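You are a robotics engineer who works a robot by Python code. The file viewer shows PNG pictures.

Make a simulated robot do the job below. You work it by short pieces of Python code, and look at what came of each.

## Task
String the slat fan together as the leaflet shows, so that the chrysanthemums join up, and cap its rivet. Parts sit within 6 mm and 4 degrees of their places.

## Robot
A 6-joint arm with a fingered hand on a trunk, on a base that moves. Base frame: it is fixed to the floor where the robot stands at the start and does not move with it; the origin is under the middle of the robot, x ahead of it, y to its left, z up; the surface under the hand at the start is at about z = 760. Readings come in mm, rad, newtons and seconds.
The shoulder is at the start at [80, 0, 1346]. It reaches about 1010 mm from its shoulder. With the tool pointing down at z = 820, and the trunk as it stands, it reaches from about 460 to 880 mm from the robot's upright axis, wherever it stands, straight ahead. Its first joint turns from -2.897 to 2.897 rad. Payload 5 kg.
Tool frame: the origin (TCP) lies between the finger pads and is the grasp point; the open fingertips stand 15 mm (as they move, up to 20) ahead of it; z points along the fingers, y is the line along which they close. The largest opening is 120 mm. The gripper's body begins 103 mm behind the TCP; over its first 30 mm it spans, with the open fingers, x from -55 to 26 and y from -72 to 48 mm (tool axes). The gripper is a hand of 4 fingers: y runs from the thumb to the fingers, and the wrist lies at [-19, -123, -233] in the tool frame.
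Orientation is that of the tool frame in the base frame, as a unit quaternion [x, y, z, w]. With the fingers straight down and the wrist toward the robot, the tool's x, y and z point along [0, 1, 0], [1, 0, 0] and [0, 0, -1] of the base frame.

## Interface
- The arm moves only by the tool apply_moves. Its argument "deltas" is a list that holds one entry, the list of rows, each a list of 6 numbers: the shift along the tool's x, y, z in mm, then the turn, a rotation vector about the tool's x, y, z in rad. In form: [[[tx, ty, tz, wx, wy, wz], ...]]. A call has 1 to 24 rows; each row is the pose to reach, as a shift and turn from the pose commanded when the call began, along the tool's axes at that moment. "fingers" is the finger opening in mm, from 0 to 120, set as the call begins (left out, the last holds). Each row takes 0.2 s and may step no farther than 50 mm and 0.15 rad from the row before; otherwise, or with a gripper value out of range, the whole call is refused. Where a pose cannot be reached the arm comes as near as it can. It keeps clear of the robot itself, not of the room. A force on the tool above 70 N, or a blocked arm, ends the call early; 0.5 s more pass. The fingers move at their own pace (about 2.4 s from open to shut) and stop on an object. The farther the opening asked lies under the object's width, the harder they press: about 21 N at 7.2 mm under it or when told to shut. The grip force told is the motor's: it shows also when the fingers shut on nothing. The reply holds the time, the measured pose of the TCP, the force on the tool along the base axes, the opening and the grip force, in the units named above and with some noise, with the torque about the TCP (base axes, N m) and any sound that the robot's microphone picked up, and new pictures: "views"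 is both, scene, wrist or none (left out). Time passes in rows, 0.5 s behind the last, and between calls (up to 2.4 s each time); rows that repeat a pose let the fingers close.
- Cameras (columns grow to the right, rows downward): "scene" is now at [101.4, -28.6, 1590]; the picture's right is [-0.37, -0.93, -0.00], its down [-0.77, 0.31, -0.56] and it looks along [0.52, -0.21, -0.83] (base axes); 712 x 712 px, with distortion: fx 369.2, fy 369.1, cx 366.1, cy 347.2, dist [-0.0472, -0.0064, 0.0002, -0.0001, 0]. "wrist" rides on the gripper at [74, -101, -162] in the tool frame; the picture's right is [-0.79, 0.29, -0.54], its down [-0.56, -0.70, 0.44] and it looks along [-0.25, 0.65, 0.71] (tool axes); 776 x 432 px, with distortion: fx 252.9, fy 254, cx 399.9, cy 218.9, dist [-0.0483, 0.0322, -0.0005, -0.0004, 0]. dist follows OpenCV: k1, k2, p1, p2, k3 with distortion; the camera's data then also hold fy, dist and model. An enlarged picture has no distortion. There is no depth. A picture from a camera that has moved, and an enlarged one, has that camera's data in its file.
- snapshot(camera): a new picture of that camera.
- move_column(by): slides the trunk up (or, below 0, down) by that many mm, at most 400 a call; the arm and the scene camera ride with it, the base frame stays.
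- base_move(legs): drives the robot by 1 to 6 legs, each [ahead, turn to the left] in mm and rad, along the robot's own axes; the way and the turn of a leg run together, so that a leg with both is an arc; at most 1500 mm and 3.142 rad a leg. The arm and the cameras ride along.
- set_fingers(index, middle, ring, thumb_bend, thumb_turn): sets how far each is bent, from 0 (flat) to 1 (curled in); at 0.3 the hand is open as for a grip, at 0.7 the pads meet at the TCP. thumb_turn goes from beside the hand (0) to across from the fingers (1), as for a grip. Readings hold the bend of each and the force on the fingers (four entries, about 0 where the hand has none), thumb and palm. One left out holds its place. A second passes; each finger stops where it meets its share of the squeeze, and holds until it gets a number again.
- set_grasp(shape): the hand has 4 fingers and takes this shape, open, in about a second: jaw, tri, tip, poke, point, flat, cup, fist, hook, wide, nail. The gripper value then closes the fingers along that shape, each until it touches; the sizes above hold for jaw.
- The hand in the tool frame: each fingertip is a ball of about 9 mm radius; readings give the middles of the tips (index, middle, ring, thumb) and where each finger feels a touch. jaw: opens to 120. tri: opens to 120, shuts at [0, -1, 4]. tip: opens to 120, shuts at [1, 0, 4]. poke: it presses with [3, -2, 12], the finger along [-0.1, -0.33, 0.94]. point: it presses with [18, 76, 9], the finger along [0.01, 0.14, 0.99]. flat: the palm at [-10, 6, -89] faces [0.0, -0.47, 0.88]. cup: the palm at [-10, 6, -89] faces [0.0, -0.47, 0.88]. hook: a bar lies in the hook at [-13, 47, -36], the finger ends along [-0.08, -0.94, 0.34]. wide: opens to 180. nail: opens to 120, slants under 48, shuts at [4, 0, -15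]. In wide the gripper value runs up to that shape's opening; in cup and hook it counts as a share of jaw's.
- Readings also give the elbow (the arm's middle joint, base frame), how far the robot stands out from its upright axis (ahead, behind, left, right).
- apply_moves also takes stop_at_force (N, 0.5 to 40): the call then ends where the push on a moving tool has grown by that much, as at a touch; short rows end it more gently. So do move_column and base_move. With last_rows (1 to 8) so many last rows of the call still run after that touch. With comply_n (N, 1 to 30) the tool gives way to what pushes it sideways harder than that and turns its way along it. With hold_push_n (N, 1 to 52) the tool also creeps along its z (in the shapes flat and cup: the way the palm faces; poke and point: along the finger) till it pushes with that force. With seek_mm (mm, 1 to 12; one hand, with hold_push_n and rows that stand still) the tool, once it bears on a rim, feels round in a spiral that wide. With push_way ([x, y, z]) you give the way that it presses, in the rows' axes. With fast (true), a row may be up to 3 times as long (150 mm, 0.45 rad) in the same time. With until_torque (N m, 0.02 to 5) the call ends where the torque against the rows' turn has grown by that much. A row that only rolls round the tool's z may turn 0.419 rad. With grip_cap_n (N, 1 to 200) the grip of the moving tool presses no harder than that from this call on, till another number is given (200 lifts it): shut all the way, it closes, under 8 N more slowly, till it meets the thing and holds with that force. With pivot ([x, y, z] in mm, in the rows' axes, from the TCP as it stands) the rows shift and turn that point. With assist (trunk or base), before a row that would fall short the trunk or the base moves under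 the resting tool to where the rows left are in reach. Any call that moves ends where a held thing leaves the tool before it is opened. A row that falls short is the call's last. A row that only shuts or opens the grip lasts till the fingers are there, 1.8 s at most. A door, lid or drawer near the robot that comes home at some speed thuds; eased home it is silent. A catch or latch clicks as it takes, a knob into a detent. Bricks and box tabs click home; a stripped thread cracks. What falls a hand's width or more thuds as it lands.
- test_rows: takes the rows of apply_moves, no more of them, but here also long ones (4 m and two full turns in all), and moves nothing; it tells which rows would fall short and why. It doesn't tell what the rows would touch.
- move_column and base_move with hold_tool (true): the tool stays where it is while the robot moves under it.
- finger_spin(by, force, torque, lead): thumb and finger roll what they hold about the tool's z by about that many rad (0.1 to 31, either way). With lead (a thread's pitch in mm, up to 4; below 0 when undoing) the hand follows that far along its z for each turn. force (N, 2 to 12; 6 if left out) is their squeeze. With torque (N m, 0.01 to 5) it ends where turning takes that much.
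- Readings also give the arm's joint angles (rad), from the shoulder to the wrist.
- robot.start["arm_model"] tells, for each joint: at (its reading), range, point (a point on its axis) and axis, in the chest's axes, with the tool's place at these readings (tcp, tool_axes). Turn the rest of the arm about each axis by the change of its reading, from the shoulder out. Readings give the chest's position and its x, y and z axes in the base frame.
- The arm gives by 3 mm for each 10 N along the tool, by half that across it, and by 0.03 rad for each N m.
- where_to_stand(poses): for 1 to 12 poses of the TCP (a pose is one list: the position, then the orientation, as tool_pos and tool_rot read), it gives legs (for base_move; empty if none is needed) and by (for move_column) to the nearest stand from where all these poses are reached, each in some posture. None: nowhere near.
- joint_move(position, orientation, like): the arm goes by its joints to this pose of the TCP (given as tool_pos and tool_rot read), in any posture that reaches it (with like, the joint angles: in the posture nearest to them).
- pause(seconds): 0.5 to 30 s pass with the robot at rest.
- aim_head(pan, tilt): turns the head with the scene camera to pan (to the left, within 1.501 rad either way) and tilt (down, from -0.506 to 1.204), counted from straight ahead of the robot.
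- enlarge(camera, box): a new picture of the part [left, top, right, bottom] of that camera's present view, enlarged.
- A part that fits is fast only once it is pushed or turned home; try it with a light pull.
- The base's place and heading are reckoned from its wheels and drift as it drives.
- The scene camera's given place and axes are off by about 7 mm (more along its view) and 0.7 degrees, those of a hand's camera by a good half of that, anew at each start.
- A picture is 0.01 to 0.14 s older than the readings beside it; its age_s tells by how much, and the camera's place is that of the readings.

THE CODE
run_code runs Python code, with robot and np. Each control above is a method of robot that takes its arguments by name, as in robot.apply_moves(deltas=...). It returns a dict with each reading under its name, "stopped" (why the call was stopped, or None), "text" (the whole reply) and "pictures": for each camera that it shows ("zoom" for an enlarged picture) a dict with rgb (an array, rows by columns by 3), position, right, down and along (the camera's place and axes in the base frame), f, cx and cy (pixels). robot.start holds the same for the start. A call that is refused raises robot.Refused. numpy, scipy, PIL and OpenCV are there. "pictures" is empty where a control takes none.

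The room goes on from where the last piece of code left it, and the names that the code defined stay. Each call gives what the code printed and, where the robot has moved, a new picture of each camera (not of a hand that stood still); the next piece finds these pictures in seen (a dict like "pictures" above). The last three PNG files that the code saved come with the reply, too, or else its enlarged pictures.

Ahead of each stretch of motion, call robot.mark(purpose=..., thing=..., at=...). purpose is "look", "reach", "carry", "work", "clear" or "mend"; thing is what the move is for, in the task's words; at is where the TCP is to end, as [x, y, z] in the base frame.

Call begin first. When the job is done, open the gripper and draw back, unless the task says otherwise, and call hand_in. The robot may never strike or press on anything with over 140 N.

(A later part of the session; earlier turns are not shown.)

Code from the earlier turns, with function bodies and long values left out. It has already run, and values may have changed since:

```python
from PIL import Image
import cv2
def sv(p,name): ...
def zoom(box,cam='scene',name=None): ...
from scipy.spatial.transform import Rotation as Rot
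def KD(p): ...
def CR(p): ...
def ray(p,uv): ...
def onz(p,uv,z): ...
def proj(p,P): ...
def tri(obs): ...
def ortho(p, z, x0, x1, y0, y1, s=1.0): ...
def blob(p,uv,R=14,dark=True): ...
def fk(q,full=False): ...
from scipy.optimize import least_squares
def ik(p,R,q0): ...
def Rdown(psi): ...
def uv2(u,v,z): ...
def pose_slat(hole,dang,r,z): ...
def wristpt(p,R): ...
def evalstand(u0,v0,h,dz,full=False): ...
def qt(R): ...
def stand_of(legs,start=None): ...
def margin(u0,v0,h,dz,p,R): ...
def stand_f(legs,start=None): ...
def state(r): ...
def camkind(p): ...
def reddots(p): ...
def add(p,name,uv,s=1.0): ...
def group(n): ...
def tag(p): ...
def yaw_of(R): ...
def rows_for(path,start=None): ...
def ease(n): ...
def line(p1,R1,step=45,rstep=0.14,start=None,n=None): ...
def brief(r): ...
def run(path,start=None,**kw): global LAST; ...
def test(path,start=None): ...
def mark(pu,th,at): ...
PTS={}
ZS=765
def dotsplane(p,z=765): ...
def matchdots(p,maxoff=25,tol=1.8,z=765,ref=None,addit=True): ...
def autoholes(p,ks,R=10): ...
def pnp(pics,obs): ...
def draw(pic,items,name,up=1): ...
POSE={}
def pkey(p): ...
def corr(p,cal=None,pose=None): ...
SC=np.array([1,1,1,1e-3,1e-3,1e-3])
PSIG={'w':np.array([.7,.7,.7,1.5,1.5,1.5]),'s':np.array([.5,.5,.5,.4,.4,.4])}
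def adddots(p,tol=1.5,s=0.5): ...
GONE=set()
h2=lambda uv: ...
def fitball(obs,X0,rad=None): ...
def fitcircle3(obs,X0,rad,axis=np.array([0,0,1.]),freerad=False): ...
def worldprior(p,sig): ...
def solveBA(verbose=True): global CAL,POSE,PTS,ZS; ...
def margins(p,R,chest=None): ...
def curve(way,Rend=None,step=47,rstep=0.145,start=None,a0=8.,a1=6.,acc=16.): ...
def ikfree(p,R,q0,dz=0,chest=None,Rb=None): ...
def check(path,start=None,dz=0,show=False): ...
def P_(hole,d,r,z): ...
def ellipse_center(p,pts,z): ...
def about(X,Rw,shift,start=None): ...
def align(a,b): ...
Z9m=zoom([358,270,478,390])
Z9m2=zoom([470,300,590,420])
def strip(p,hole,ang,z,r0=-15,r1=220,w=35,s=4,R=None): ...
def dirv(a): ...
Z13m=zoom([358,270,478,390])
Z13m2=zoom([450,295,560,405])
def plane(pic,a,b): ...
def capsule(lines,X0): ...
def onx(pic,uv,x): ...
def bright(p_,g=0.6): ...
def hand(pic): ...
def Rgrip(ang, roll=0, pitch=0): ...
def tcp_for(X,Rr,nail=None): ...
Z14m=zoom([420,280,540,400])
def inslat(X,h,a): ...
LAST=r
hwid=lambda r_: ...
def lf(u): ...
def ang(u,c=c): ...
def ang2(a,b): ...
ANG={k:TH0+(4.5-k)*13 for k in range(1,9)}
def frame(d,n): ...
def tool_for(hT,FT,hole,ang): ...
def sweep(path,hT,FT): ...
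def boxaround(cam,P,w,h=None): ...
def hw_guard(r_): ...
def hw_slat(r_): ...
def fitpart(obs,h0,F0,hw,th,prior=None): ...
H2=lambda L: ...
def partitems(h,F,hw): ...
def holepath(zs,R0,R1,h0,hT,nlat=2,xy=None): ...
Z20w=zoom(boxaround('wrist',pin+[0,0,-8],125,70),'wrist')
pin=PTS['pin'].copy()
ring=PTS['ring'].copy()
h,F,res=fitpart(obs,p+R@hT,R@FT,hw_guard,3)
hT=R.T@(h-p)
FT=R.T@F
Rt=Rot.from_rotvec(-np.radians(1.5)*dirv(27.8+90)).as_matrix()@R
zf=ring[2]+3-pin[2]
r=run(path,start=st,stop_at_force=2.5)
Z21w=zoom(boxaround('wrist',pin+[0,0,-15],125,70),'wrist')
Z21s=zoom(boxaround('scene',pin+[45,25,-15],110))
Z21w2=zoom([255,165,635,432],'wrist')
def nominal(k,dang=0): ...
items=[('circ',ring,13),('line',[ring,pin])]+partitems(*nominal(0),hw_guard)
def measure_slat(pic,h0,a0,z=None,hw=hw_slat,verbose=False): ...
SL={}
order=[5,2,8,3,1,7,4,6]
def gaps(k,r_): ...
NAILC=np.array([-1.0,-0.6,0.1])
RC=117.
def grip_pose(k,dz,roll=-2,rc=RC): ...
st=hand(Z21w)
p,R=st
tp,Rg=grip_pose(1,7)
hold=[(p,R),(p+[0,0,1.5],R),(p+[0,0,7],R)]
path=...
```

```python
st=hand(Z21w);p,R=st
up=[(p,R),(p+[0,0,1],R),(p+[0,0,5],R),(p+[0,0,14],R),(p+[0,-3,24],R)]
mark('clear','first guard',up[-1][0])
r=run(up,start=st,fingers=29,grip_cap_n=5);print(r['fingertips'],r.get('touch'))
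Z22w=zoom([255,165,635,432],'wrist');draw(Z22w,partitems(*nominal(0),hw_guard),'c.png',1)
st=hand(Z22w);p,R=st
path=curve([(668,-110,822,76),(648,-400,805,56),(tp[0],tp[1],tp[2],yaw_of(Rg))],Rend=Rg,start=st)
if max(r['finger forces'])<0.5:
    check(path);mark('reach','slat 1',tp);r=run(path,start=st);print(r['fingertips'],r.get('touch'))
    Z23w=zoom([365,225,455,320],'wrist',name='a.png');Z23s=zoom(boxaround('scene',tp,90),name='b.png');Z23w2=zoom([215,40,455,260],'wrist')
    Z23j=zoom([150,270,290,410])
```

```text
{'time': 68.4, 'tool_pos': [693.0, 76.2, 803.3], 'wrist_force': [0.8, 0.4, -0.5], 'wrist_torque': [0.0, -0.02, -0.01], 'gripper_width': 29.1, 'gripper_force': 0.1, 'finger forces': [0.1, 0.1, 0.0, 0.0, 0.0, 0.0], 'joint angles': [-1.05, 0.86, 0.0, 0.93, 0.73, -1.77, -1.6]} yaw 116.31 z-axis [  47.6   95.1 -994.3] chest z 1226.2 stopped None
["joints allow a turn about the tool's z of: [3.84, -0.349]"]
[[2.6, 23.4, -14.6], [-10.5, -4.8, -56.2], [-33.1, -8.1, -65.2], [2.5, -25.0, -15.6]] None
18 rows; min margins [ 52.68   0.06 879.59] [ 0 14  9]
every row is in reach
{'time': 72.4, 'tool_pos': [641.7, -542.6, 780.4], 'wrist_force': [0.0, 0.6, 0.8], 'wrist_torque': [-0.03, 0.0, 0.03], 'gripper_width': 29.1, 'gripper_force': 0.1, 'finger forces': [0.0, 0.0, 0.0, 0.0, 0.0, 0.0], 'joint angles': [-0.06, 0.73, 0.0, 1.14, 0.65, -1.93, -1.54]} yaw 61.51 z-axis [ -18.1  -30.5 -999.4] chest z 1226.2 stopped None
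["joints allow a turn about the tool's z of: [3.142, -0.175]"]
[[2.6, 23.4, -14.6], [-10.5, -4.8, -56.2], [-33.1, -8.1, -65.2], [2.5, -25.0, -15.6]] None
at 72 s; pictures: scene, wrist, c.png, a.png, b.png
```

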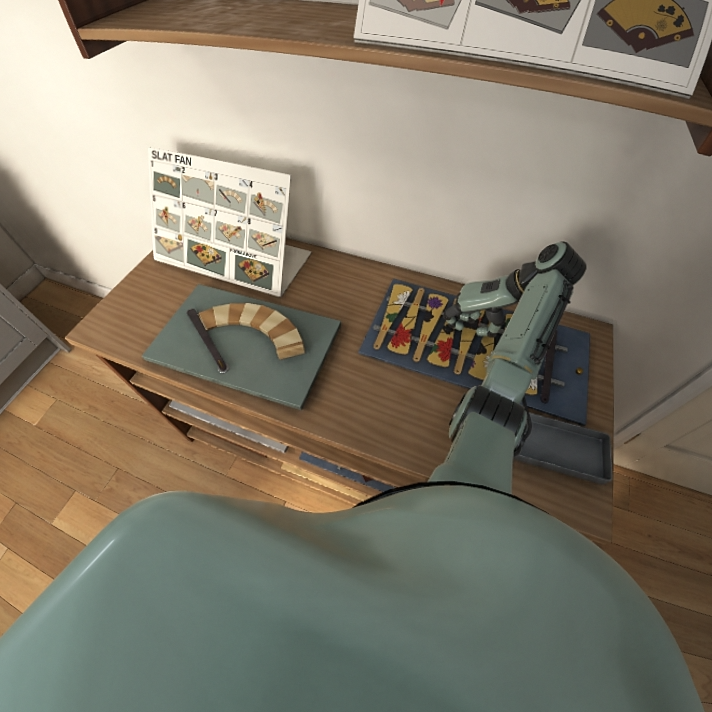

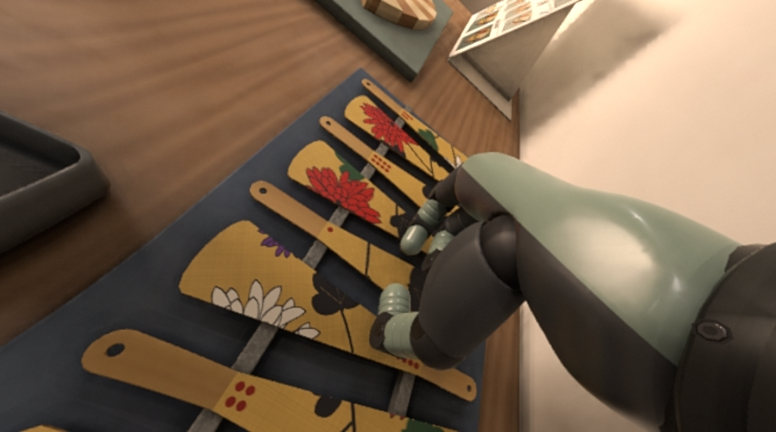

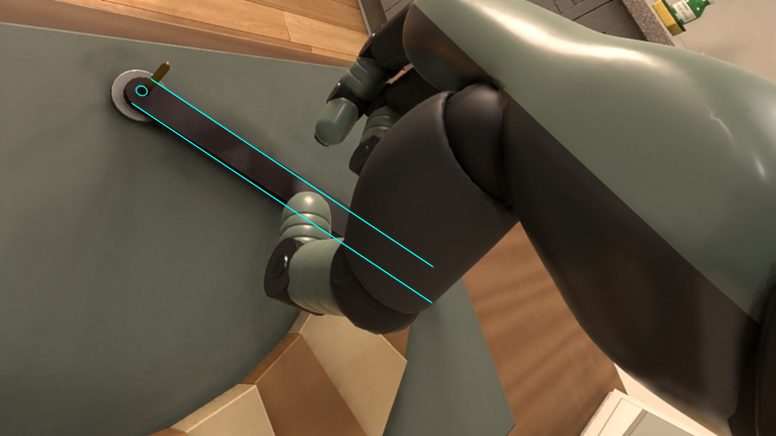

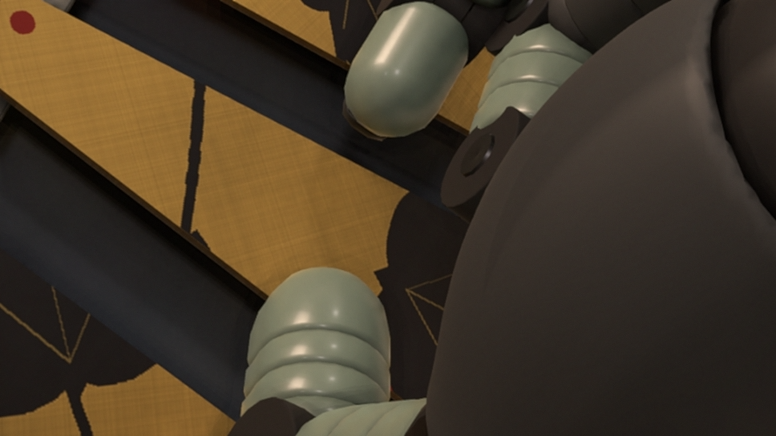

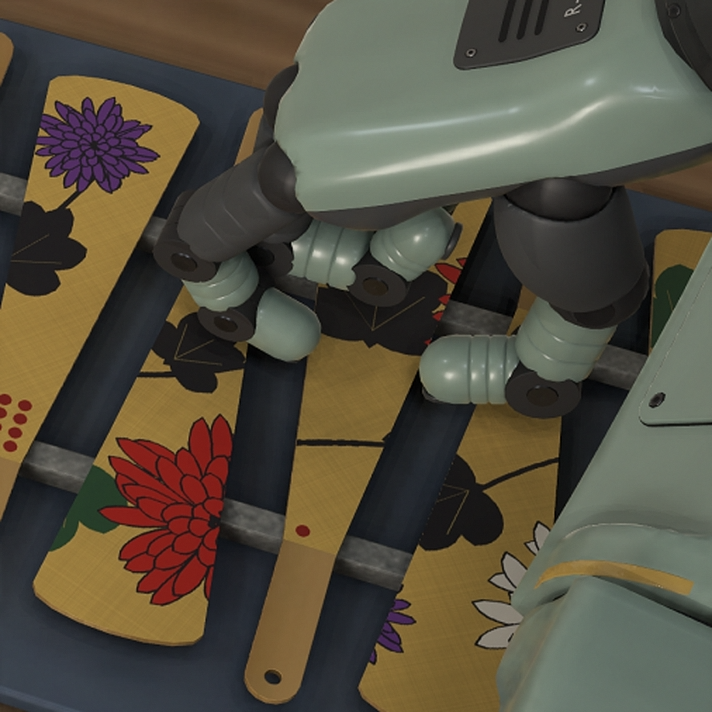

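```python
def locate(pics,extra=(),verbose=True,tol=1.5):
    """pose correction for one camera pose from dots (auto) and named points"""
    k=pkey(pics[0]);assert all(pkey(q)==k for q in pics)
    nm=[n for n in PTS if n[0]=='d' and n[1].isdigit() and n not in GONE];ref=np.array([PTS[n] for n in nm]).reshape(-1,3)
    oo=[(pp,np.array(uv,float),PTS[n] if isinstance(n,str) else np.array(n),s_) for pp,n,uv,s_ in extra]
    cand=[]
    for pp in pics:
        d=reddots(pp)
        if len(d) and len(ref):
            P=np.array([onz(corr(pp),x[:2],ZS) for x in d]);D=np.linalg.norm(P[:,None]-ref[None],axis=2)
            cand+=[(pp,x[:2],X) for x,X,e in zip(d,P,D.min(1)) if e<5]
    if cand:
        P=np.array([c[2] for c in cand]);best=(0,None)
        for X in P:
            for Y in ref[np.linalg.norm(ref-X,axis=1)<5]:
                o=Y-X;sc=np.exp(-(np.linalg.norm((P+o)[:,None]-ref[None],axis=2).min(1)/1.3)**2).sum()-0.05*np.linalg.norm(o)
                if sc>best[0]: best=(sc,o)
        D=np.linalg.norm((P+best[1])[:,None]-ref[None],axis=2)
        oo+=[(c[0],c[1],ref[j],0.5) for c,j,e in zip(cand,D.argmin(1),D.min(1)) if e<tol]
    def f(x): return np.concatenate([(proj(corr(pp,pose={k:x*SC}),X)[0]-uv)/s_ for pp,uv,X,s_ in oo]+[x/PSIG[k[0]]])
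    s=least_squares(f,np.zeros(6),loss='soft_l1',f_scale=2);POSE[k]=s.x*SC
    if verbose: print(k[0],'n',len(oo),'corr',s.x,'rms %.2f'%np.sqrt((s.fun[:-6]**2).mean()) if oo else '')
Z23w3=zoom([170,310,440,432],'wrist')
locate([Z23w2,Z23w3]);locate([Z23s])
p,R=hand(Z23w);ft=np.array(LAST['fingertips']);h1,a1=SL[1]
bi=fitball([(Z23w,[(345,90),(350,110),(368,130),(392,137),(420,129),(352,60)]),(Z23s,[(321,331),(316,347),(302,358),(280,361),(312,312)])],p+R@ft[0])
bt=fitball([(Z23w,[(255,318),(272,290),(297,272),(325,267),(355,277),(380,300)]),(Z23s,[(419,368),(425,350),(440,338),(458,335),(423,385),(436,400)])],p+R@ft[3])
print(bi,R.T@(bi[0][:3]-p),ft[0],inslat(bi[0][:3],h1,a1));print(bt,R.T@(bt[0][:3]-p),ft[3],inslat(bt[0][:3],h1,a1))
print('nail mid',inslat(p+R@NAILC,h1,a1))
for uv in [(343,110),(360,130),(383,140)]: print('index nail',inslat(onz(corr(Z23w),uv,bi[0][2]-8),h1,a1))
for uv in [(205,86),(400,187)]: print('left edge',inslat(onz(corr(Z23w),uv,ZS),h1,a1))
draw(Z23j,partitems(*nominal(0),hw_guard),'c.png',2)
zz=zoom([405,335,455,385]);sv(Z23w3,'b.png')
```

```text
w n 15 corr [ 0.26 -0.54  1.6  -0.41  0.78  0.59] rms 0.25
s n 4 corr [-0.09 -0.25  0.04  0.14 -0.05 -0.01] rms 0.14
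(array([ 648.96, -518.02,  788.37,    8.86]), np.float64(0.23641683889407425)) [ 4.96 23.42 -7.8 ] [  2.6  23.4 -14.6] [112.63  23.56  15.4 ]
(array([ 626.16, -561.63,  791.8 ,   10.28]), np.float64(0.20061993075165344)) [  4.1  -25.86  -9.55] [  2.5 -25.  -15.6] [113.61 -25.64  18.83]
nail mid [118.64  -0.71   8.32]
index nail [108.58  18.97   7.4 ]
index nail [113.05  17.42   7.4 ]
index nail [118.    18.41   7.4 ]
left edge [85.62 11.99  0.  ]
left edge [127.97  16.84   0.  ]
at 72 s; pictures: c.png, b.png
```

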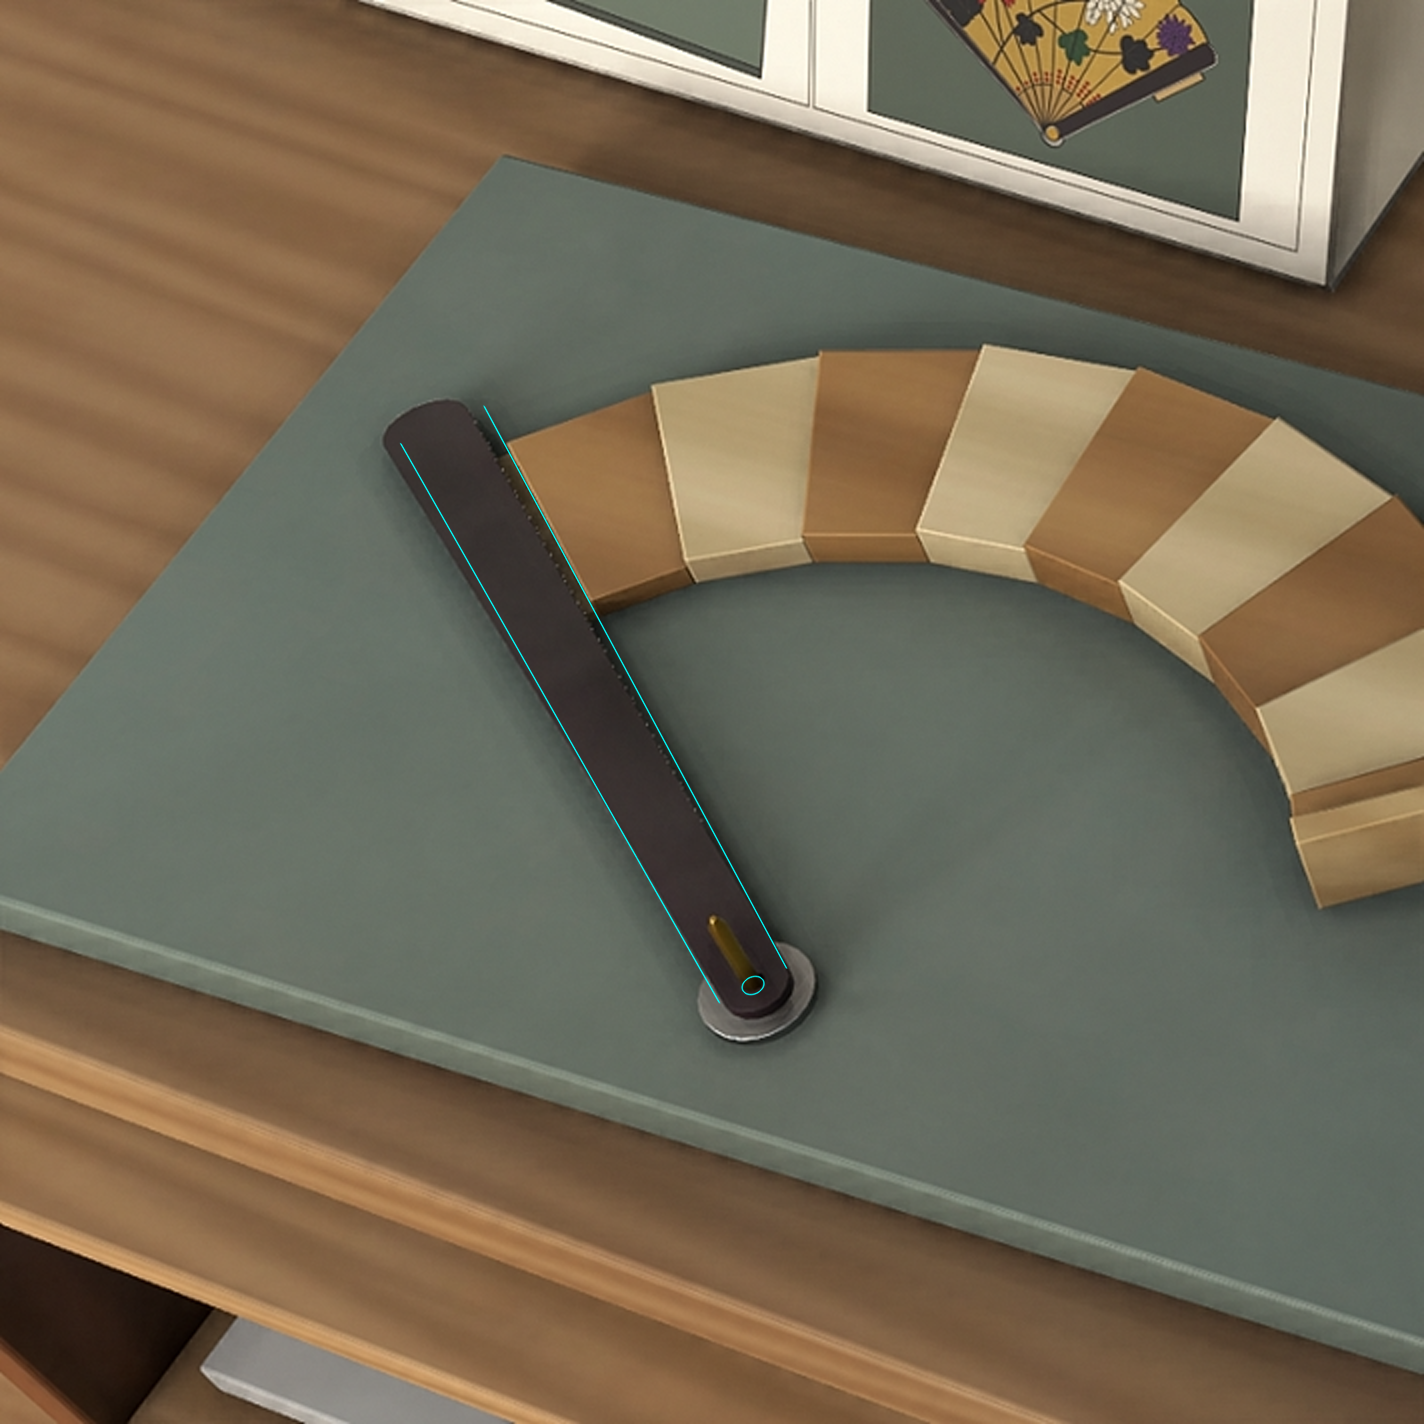

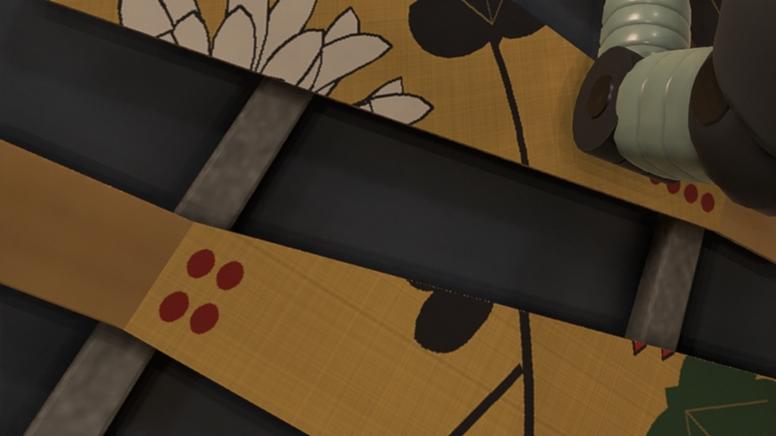

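```python
st=hand(Z23w);p,R=st
X0=p+R@NAILC;Rg=Rgrip(a1,-1.0)
def sinkpath(st,Rg,Xf,zs,nlat=2):
    p,R=st;X0=p+R@NAILC;w=Rot.from_matrix(R.T@Rg).as_rotvec();out=[]
    for i,z in enumerate(zs):
        t=min(1,(i+1)/nlat);Ri=R@Rot.from_rotvec(t*w).as_matrix();X=np.r_[X0[:2]+t*(Xf[:2]-X0[:2]),ZS+z];out.append((X-Ri@NAILC,Ri))
    return out
path=sinkpath(st,Rg,h1+117*dirv(a1)+0.0*dirv(a1+90),[6,3.5,1.2,-0.5,-1.5,-2.2])
mark('reach','slat 1',path[-1][0])
r=run(path,start=st,stop_at_force=2);print(r['fingertips'],r.get('touch'))
Z24w=zoom([365,225,455,320],'wrist',name='a.png');Z24s=zoom(boxaround('scene',tp,90),name='b.png');Z24w2=zoom([215,40,455,260],'wrist');Z24w3=zoom([170,310,440,432],'wrist')
locate([Z24w2,Z24w3]);p,R=hand(Z24w);print('nail mid',inslat(p+R@NAILC,h1,a1),'roll',np.degrees(np.arcsin(R[2,1])))
```

```text
{'time': 73.9, 'tool_pos': [641.9, -539.6, 770.4], 'wrist_force': [0.7, 0.2, 1.1], 'wrist_torque': [0.03, -0.04, 0.0], 'gripper_width': 29.4, 'gripper_force': 0.1, 'finger forces': [1.7, 0.0, 0.1, 0.1, 0.1, 0.0], 'joint angles': [-0.06, 0.72, 0.0, 1.14, 0.66, -1.9, -1.55]} yaw 61.03 z-axis [  -3.1  -19.9 -999.8] chest z 1226.2 stopped None
['touch: [[2.7, 31.9, -8.9], -, -, -]', "joints allow a turn about the tool's z of: [3.142, -0.349]"]
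[[2.6, 23.4, -14.6], [-10.5, -4.8, -56.2], [-33.1, -8.1, -65.2], [2.5, -25.0, -15.6]] [[2.7, 31.9, -8.9], None, None, None]
w n 13 corr [ 0.32 -0.61  1.72  0.06  0.7   0.6 ] rms 0.18
nail mid [116.89   0.93  -2.1 ] roll -1.040368380523395
at 74 s; pictures: scene, wrist, a.png, b.png
```

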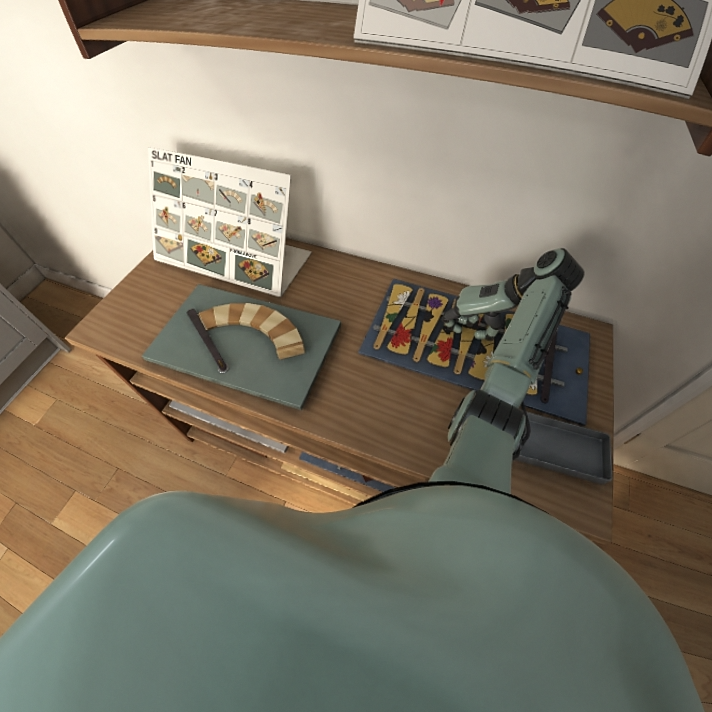

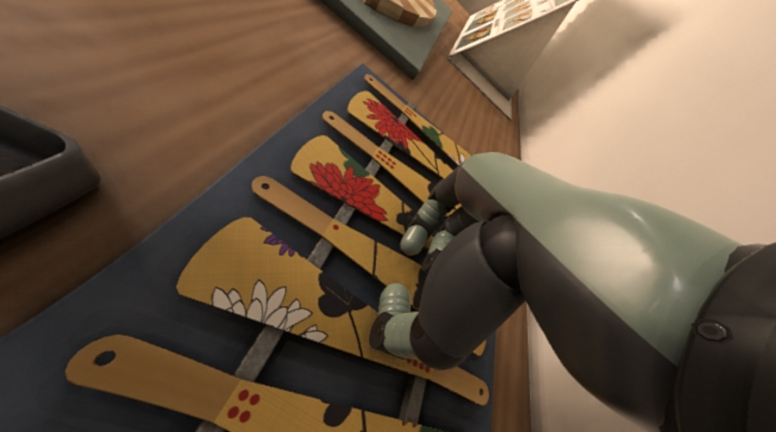

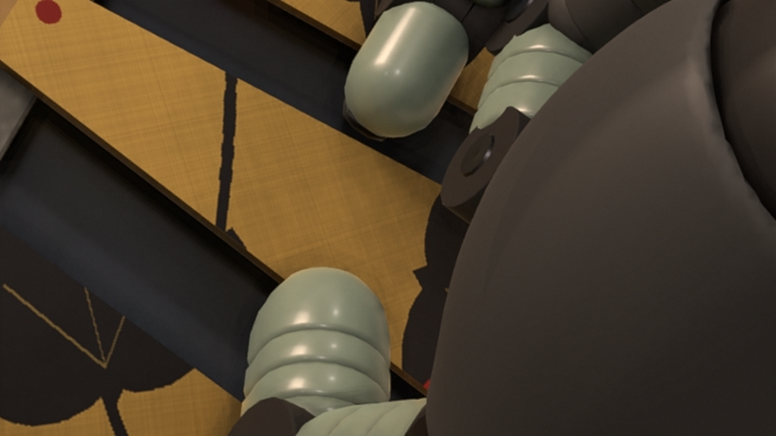

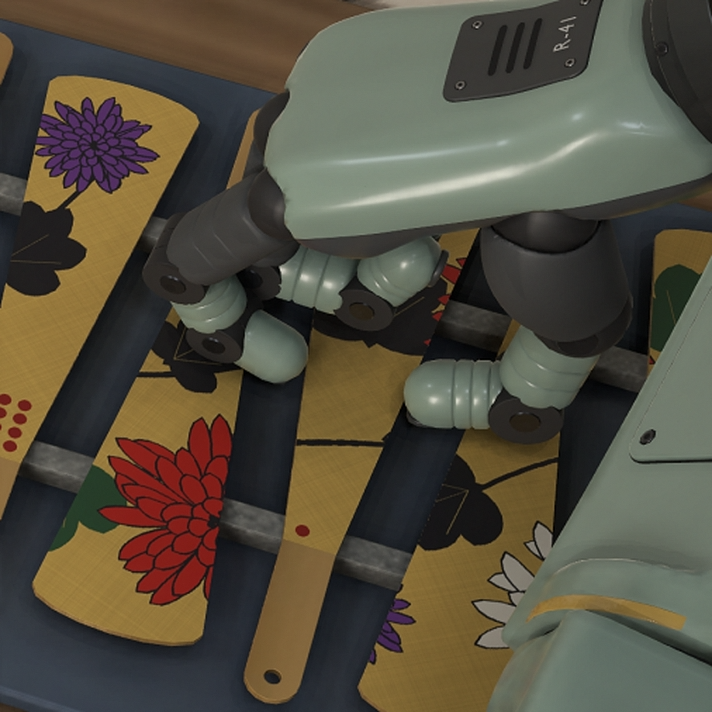

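```python
mark('reach','slat 1',LAST['tool_pos'])
r=robot.apply_moves(deltas=[[[0]*6]],fingers=0,grip_cap_n=5);LAST=r;brief(r);print(r['fingertips'])
Z25w=zoom([235,160,495,375],'wrist',name='a.png');Z25s=zoom(boxaround('scene',tp,90),name='b.png');Z25w2=zoom([215,40,455,260],'wrist');Z25w3=zoom([170,310,440,432],'wrist')
Z25h=zoom([235,165,355,245],'wrist',name='c.png')
```

```text
{'time': 75.0, 'tool_pos': [641.8, -539.4, 770.1], 'wrist_force': [0.7, 0.0, 2.4], 'wrist_torque': [0.07, -0.01, -0.03], 'gripper_width': 25.1, 'gripper_force': 4.9, 'finger forces': [6.0, 0.1, 0.0, 0.0, 4.7, 0.0], 'joint angles': [-0.06, 0.72, 0.0, 1.14, 0.66, -1.9, -1.55]} yaw 61.03 z-axis [  -3.1  -19.9 -999.8] chest z 1226.2 stopped None
['mean force: [0.17, -0.51, 1.76]', 'touch: [[-0.1, 20.1, -7.4], -, -, [-2.6, -16.1, -7.0]]', "joints allow a turn about the tool's z of: [3.142, -0.349]"]
[[4.5, 21.4, -15.0], [-10.7, -4.2, -62.0], [-33.7, -8.2, -71.3], [2.7, -22.7, -16.0]]
at 75 s; pictures: scene, wrist, a.png, b.png, c.png
```

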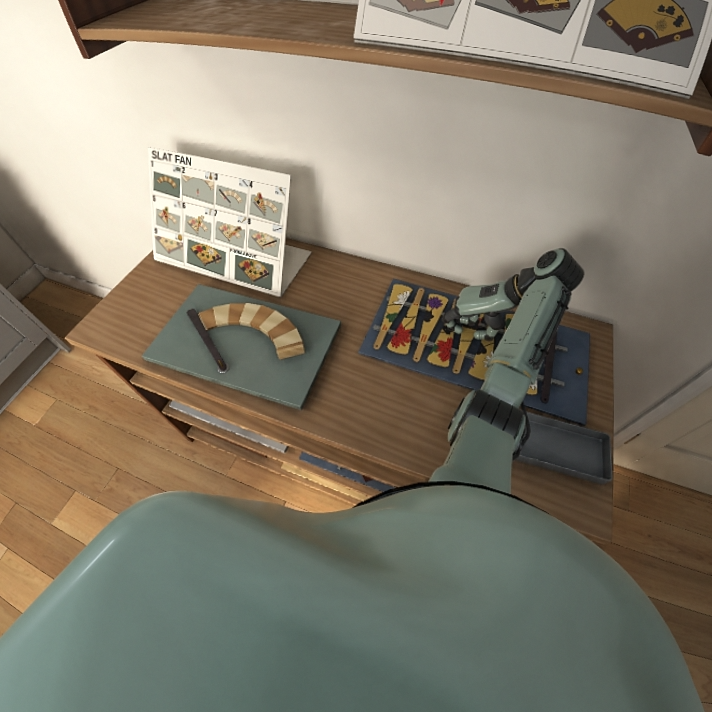

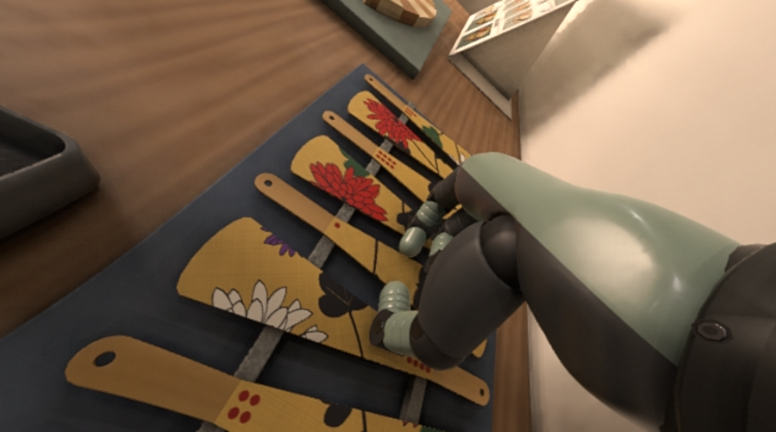

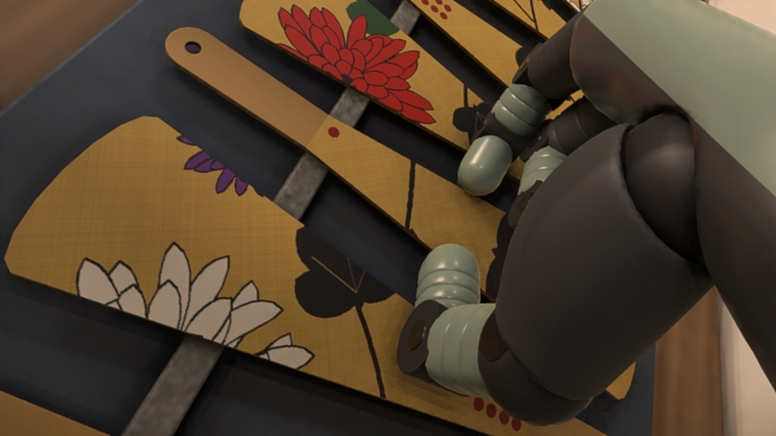

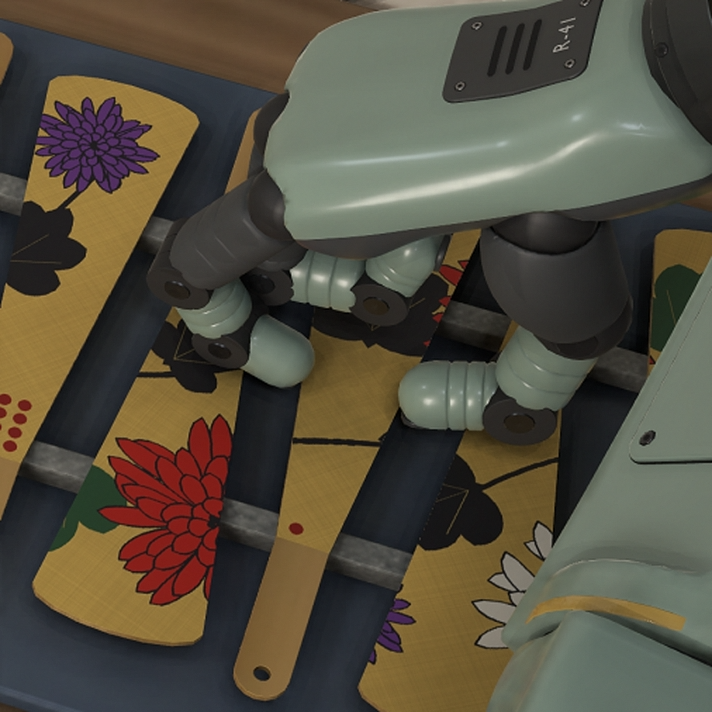

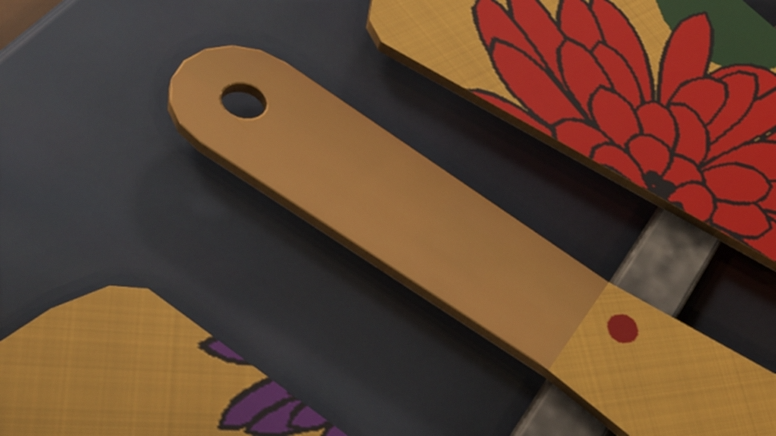

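```python
def slatdots(k):
    h,a=SL[k];out={}
    for n in PTS:
        if n[0]=='d' and n[1].isdigit():
            q=inslat(PTS[n],h,a)
            if 45<q[0]<80 and abs(q[1])<8: out[n]=(q[0],q[1],0.)
    return out
DL={k:slatdots(k) for k in range(1,9)};print({k:len(v) for k,v in DL.items()},np.array(list(DL[8].values())))
GONE|=set(DL[1])
p,R=state(LAST)
path=[(p+[0,0,z],R) for z in (3,10,18)];mark('carry','slat 1',path[-1][0])
r=run(path);print(r['fingertips'],r.get('touch'))
Z26w=zoom([235,160,515,385],'wrist',name='a.png');Z26s=zoom(boxaround('scene',tp,100),name='b.png');Z26w2=zoom([215,40,455,260],'wrist');Z26w3=zoom([170,310,440,432],'wrist')
Z26h=zoom([235,165,355,245],'wrist',name='c.png')
locate([Z26w2,Z26w3]);locate([Z26s])
```

```text
{1: 1, 2: 2, 3: 3, 4: 4, 5: 5, 6: 6, 7: 7, 8: 8} [[69.51  3.19  0.  ]
 [69.53 -3.22  0.  ]
 [64.12  3.16  0.  ]
 [64.08 -3.22  0.  ]
 [58.51  3.18  0.  ]
 [58.52 -3.22  0.  ]
 [53.1   3.18  0.  ]
 [53.12 -3.21  0.  ]]
{'time': 76.1, 'tool_pos': [640.3, -538.4, 788.4], 'wrist_force': [-0.4, -0.4, 0.4], 'wrist_torque': [-0.03, -0.02, -0.01], 'gripper_width': 24.8, 'gripper_force': 4.8, 'finger forces': [3.9, 0.0, 0.0, 0.0, 3.9, 0.0], 'joint angles': [-0.06, 0.73, 0.0, 1.18, 0.67, -1.94, -1.52]} yaw 61.29 z-axis [  -5.5  -21.3 -999.8] chest z 1226.2 stopped None
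['touch: [[-1.6, 15.3, -6.1], -, -, [-2.2, -16.3, -5.8]]', "joints allow a turn about the tool's z of: [3.142, -0.175]"]
[[4.5, 21.4, -15.0], [-10.9, -2.4, -66.1], [-32.7, -5.6, -76.1], [2.7, -22.7, -16.0]] [[-1.6, 15.3, -6.1], None, None, [-2.2, -16.3, -5.8]]
w n 18 corr [ 0.26 -0.91  1.49  0.15  0.34  0.07] rms 0.39
s n 8 corr [-0.1  -0.12  0.02  0.07 -0.06 -0.01] rms 0.16
at 76 s; pictures: scene, wrist, a.png, b.png, c.png
```

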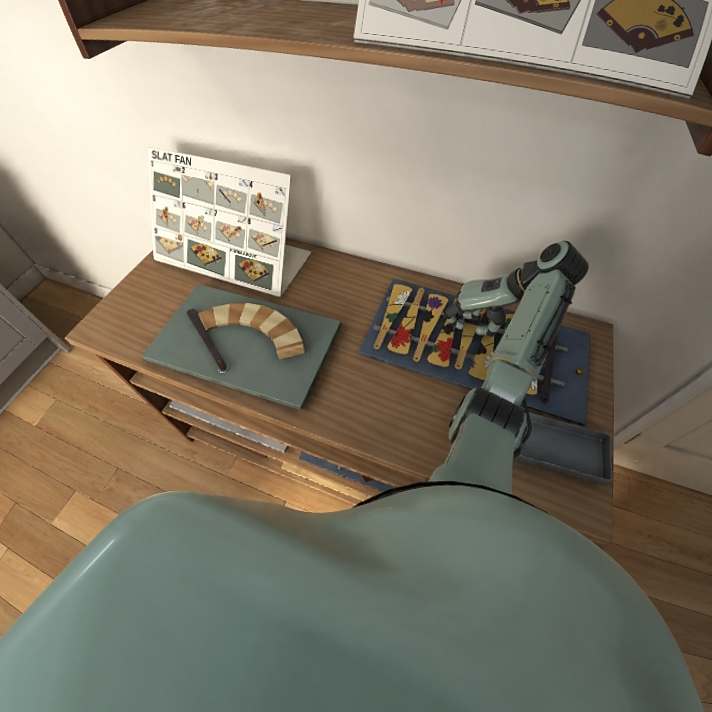

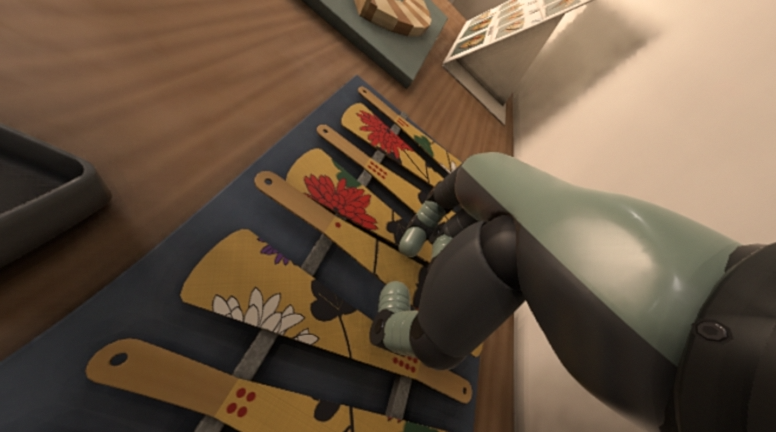

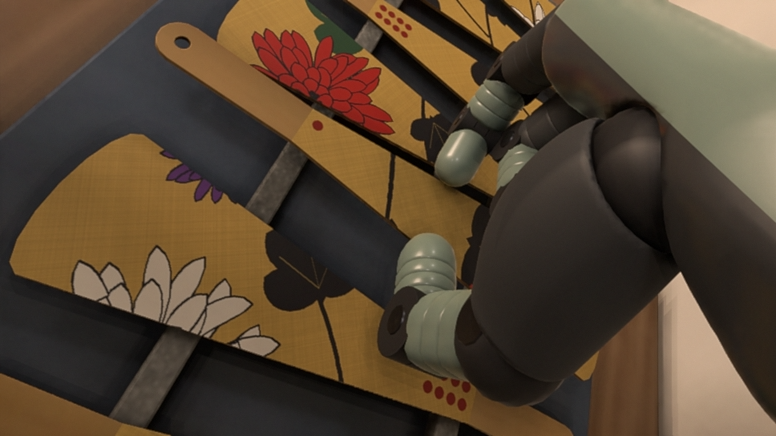

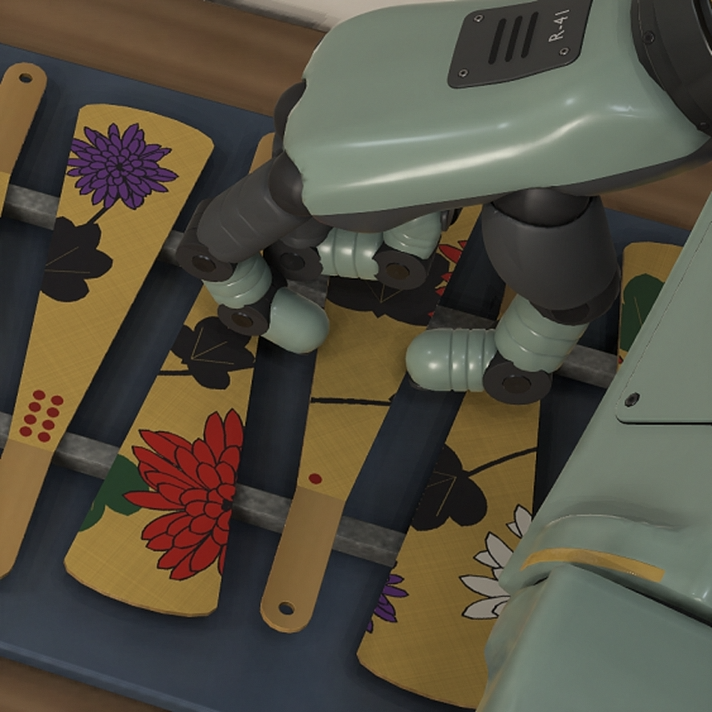

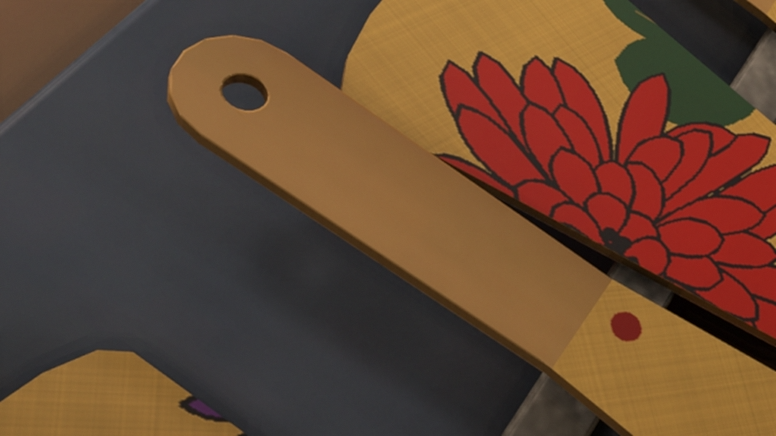

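```python
RH=2.55
def samp(pic,P):
    uv=proj(corr(pic),P.reshape(-1,3)).astype(np.float32);H_,W_=pic['rgb'].shape[:2]
    if 'blur' not in pic: pic['blur']=cv2.GaussianBlur(pic['rgb'].astype(np.float32),(0,0),0.8)
    v=cv2.remap(pic['blur'],uv[:,0].reshape(P.shape[:-1]),uv[:,1].reshape(P.shape[:-1]),cv2.INTER_LINEAR)
    ok=((uv[:,0]>1)&(uv[:,0]<W_-2)&(uv[:,1]>1)&(uv[:,1]<H_-2)).reshape(P.shape[:-1]).all(-1)
    return v,uv.reshape(P.shape[:-1]+(2,)),ok
def edgeobs(pic,h,F,hw,w,rmax=100,guard=False,hole=True):
    pts=[]
    if hole:
        for t in np.linspace(0,2*np.pi,20,endpoint=False): n=np.array([np.cos(t),np.sin(t)]);pts.append(('hole',RH*n,-n))
    for t in np.linspace(np.pi/2,3*np.pi/2,11)[1:-1]: n=np.array([np.cos(t),np.sin(t)]);pts.append(('end',8*n,n))
    for r_ in np.arange(3,rmax,4.): pts+= [('L',np.array([r_,hw(r_)]),np.array([0,1.])),('R',np.array([r_,-hw(r_)]),np.array([0,-1.]))]
    ts=np.arange(-w-0.6,w+0.6,0.05)
    L=np.array([c+np.outer(ts,n) for _,c,n in pts]);P=h+L[...,:1]*F[:,0]+L[...,1:]*F[:,1]
    v,uv,ok=samp(pic,P);out=[];cam=F.T@(corr(pic)['position']-h)
    for (k,c,n),vv,uu,o in zip(pts,v,uv,ok):
        ins=vv[:8].mean(0)
        if not o: continue
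        if not guard and not(ins[0]>70 and 0.55<ins[1]/ins[0]<0.9 and ins[2]/ins[0]<0.55): continue
        if guard and not(ins[0]>ins[1]*1.05 and ins[0]<130): continue
        dv=np.linalg.norm(vv-ins,axis=1)/(np.linalg.norm(ins)+20)
        j=np.nonzero(dv>0.13)[0]
        if not len(j) or j[0]<10 or j[0]>len(ts)-8: continue
        gr=np.gradient(dv);lo=max(j[0]-6,0);m=lo+np.argmax(gr[lo:j[0]+7]);out.append((pic,k,[uu[m]]))
    return out
def fit6(obs,h0,F0,hw,th,pinch=None,sig=(0.4,0.6,0.6)):
    rs=[(k,ray(corr(pp),uv),pp['f']) for pp,k,uvs in obs for uv in uvs]
    pt=[x for x in rs if isinstance(x[0],tuple)];ed=[x for x in rs if not isinstance(x[0],tuple)]
    if ed: Oe=np.array([x[1][0] for x in ed]);Ve=np.array([x[1][1] for x in ed]);Ke=np.array([x[0] for x in ed]);Fe=np.array([x[2] for x in ed]);Ze=np.where(np.char.endswith(Ke,'b'),-th,0)
    def f(x):
        h=h0+x[:3];F=F0@Rot.from_rotvec(x[3:]*1e-2).as_matrix();res=[]
        for k,(o,v),ff in pt:
            ol=F.T@(o-h);res.append(np.cross(np.array(k)-ol,F.T@v)*ff/np.linalg.norm(ol)*2)
        if ed:
            ol=(Oe-h)@F;vl=Ve@F;t=(Ze-ol[:,2])/vl[:,2];P=ol+t[:,None]*vl;rr=np.hypot(P[:,0],P[:,1])
            e=np.where(Ke=='hole',rr-RH,np.where(Ke=='end',rr-7.9,np.where(np.char.startswith(Ke,'L'),P[:,1]-hw(P[:,0]),P[:,1]+hw(P[:,0]))));res.append(e*Fe/t*0.6)
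        if pinch is not None: res.append((F.T@(pinch[0]-h)-pinch[1])/np.array(sig))
        res.append(x[3:]*[0.25,0.05,0.05]);return np.concatenate(res)
    s=least_squares(f,np.zeros(6),loss='soft_l1',f_scale=1.0);x=s.x
    return h0+x[:3],F0@Rot.from_rotvec(x[3:]*1e-2).as_matrix(),s
def dotobs(pic,k,h,F,maxd=6):
    d=reddots(pic);Lc=np.array(list(DL[k].values()))
    if not len(d): return []
    P=[]
    for x in d:
        o,v=ray(corr(pic),x[:2]);ol=F.T@(o-h);vl=F.T@v;P.append(ol-vl*ol[2]/vl[2])
    P=np.array(P);best=(0,None)
    for X in P:
        for Y in Lc:
            o=Y-X
            if np.linalg.norm(o)>maxd: continue
            sc=np.exp(-(np.linalg.norm((P+o)[None]-Lc[:,None],axis=2).min(1)/0.8)**2).sum()-0.08*np.linalg.norm(o)
            if sc>best[0]: best=(sc,o)
    if best[1] is None: return []
    D=np.linalg.norm((P+best[1])[None]-Lc[:,None],axis=2)
    return [(pic,tuple(Lc[i]),[d[D[i].argmin(),:2]]) for i in range(len(Lc)) if D[i].min()<1.0]
def describe(h,F): return 'hole-pin %s ang %.2f pitch %.2f roll %.2f'%(h-pin,np.degrees(np.arctan2(F[1,0],F[0,0])),np.degrees(np.arcsin(F[2,0])),np.degrees(np.arcsin(F[2,1])))
def autofit(k,pics,h,F,pinch,manual=(),hole=True,dots=True):
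    hw=hw_slat if 1<=k<=8 else hw_guard;th=2 if 1<=k<=8 else 3
    ob=list(manual)+([o for pp in pics for o in dotobs(pp,k,h,F)] if 1<=k<=8 and dots else [])
    if ob: h,F,s=fit6(ob,h,F,hw,th,pinch)
    for w in (1.6,1.0,0.6):
        eo=[o for pp in pics for o in edgeobs(pp,h,F,hw,w,guard=not 1<=k<=8,hole=hole)];h,F,s=fit6(ob+eo,h,F,hw,th,pinch)
    cnt={}
    for pp,kk,_ in ob+eo: key=camkind(pp)+':'+(kk if isinstance(kk,str) else 'pt');cnt[key]=cnt.get(key,0)+1
    print(describe(h,F),'| med %.2f'%np.median(np.abs(s.fun)),'sd',np.sqrt(np.diag(np.linalg.inv(s.jac.T@s.jac)))[:3],cnt)
    return h,F
def overlay(pic,items,crop=None,up=1):
    draw(pic,items,'/tmp/o.png',up);return np.array(Image.open('/tmp/o.png'))
def sheet(ims,name='a.png'):
    Hm=max(i.shape[0] for i in ims);Image.fromarray(np.hstack([np.pad(i,((0,Hm-i.shape[0]),(0,0),(0,0))) for i in ims])).save(name)
p,R=hand(Z26h);PINCH=np.array([-1.9,-0.5,0.6])
h=p+R@np.array([116,2,-1.]);F=frame(dirv(-30),np.array([0,0,1.]))
h,F=autofit(1,[Z26h,Z26w,Z26s],h,F,None);print('in hand',R.T@(h-p),'pinch',F.T@(p+R@PINCH-h))
pl=F.T@(p+R@PINCH-h)
h_,F_=autofit(1,[Z26h,Z26w],h+[1,1,1],F,(p+R@PINCH,pl));print('wrist only',h_-h)
sheet([overlay(Z26h,partitems(h,F,hw_slat)),overlay(Z26s,partitems(h,F,hw_slat))[280:]])
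hT=R.T@(h-p);FT=R.T@F
```

```text
hole-pin [ -74.03 -519.98  -14.5 ] ang -29.68 pitch -1.39 roll 0.43 | med 0.15 sd [0.05 0.08 0.13] {'w:pt': 2, 's:pt': 1, 'w:hole': 40, 'w:end': 18, 'w:L': 37, 'w:R': 39, 's:hole': 20, 's:end': 9, 's:L': 25, 's:R': 24}
in hand [115.58   0.2   -5.49] pinch [117.61   0.61  -2.74]
hole-pin [ -73.93 -519.51  -15.21] ang -29.93 pitch -1.03 roll 0.79 | med 0.14 sd [0.07 0.19 0.29] {'w:pt': 2, 'w:hole': 40, 'w:end': 18, 'w:L': 38, 'w:R': 39}
wrist only [ 0.1   0.48 -0.71]
at 76 s; pictures: o.png, a.png
```

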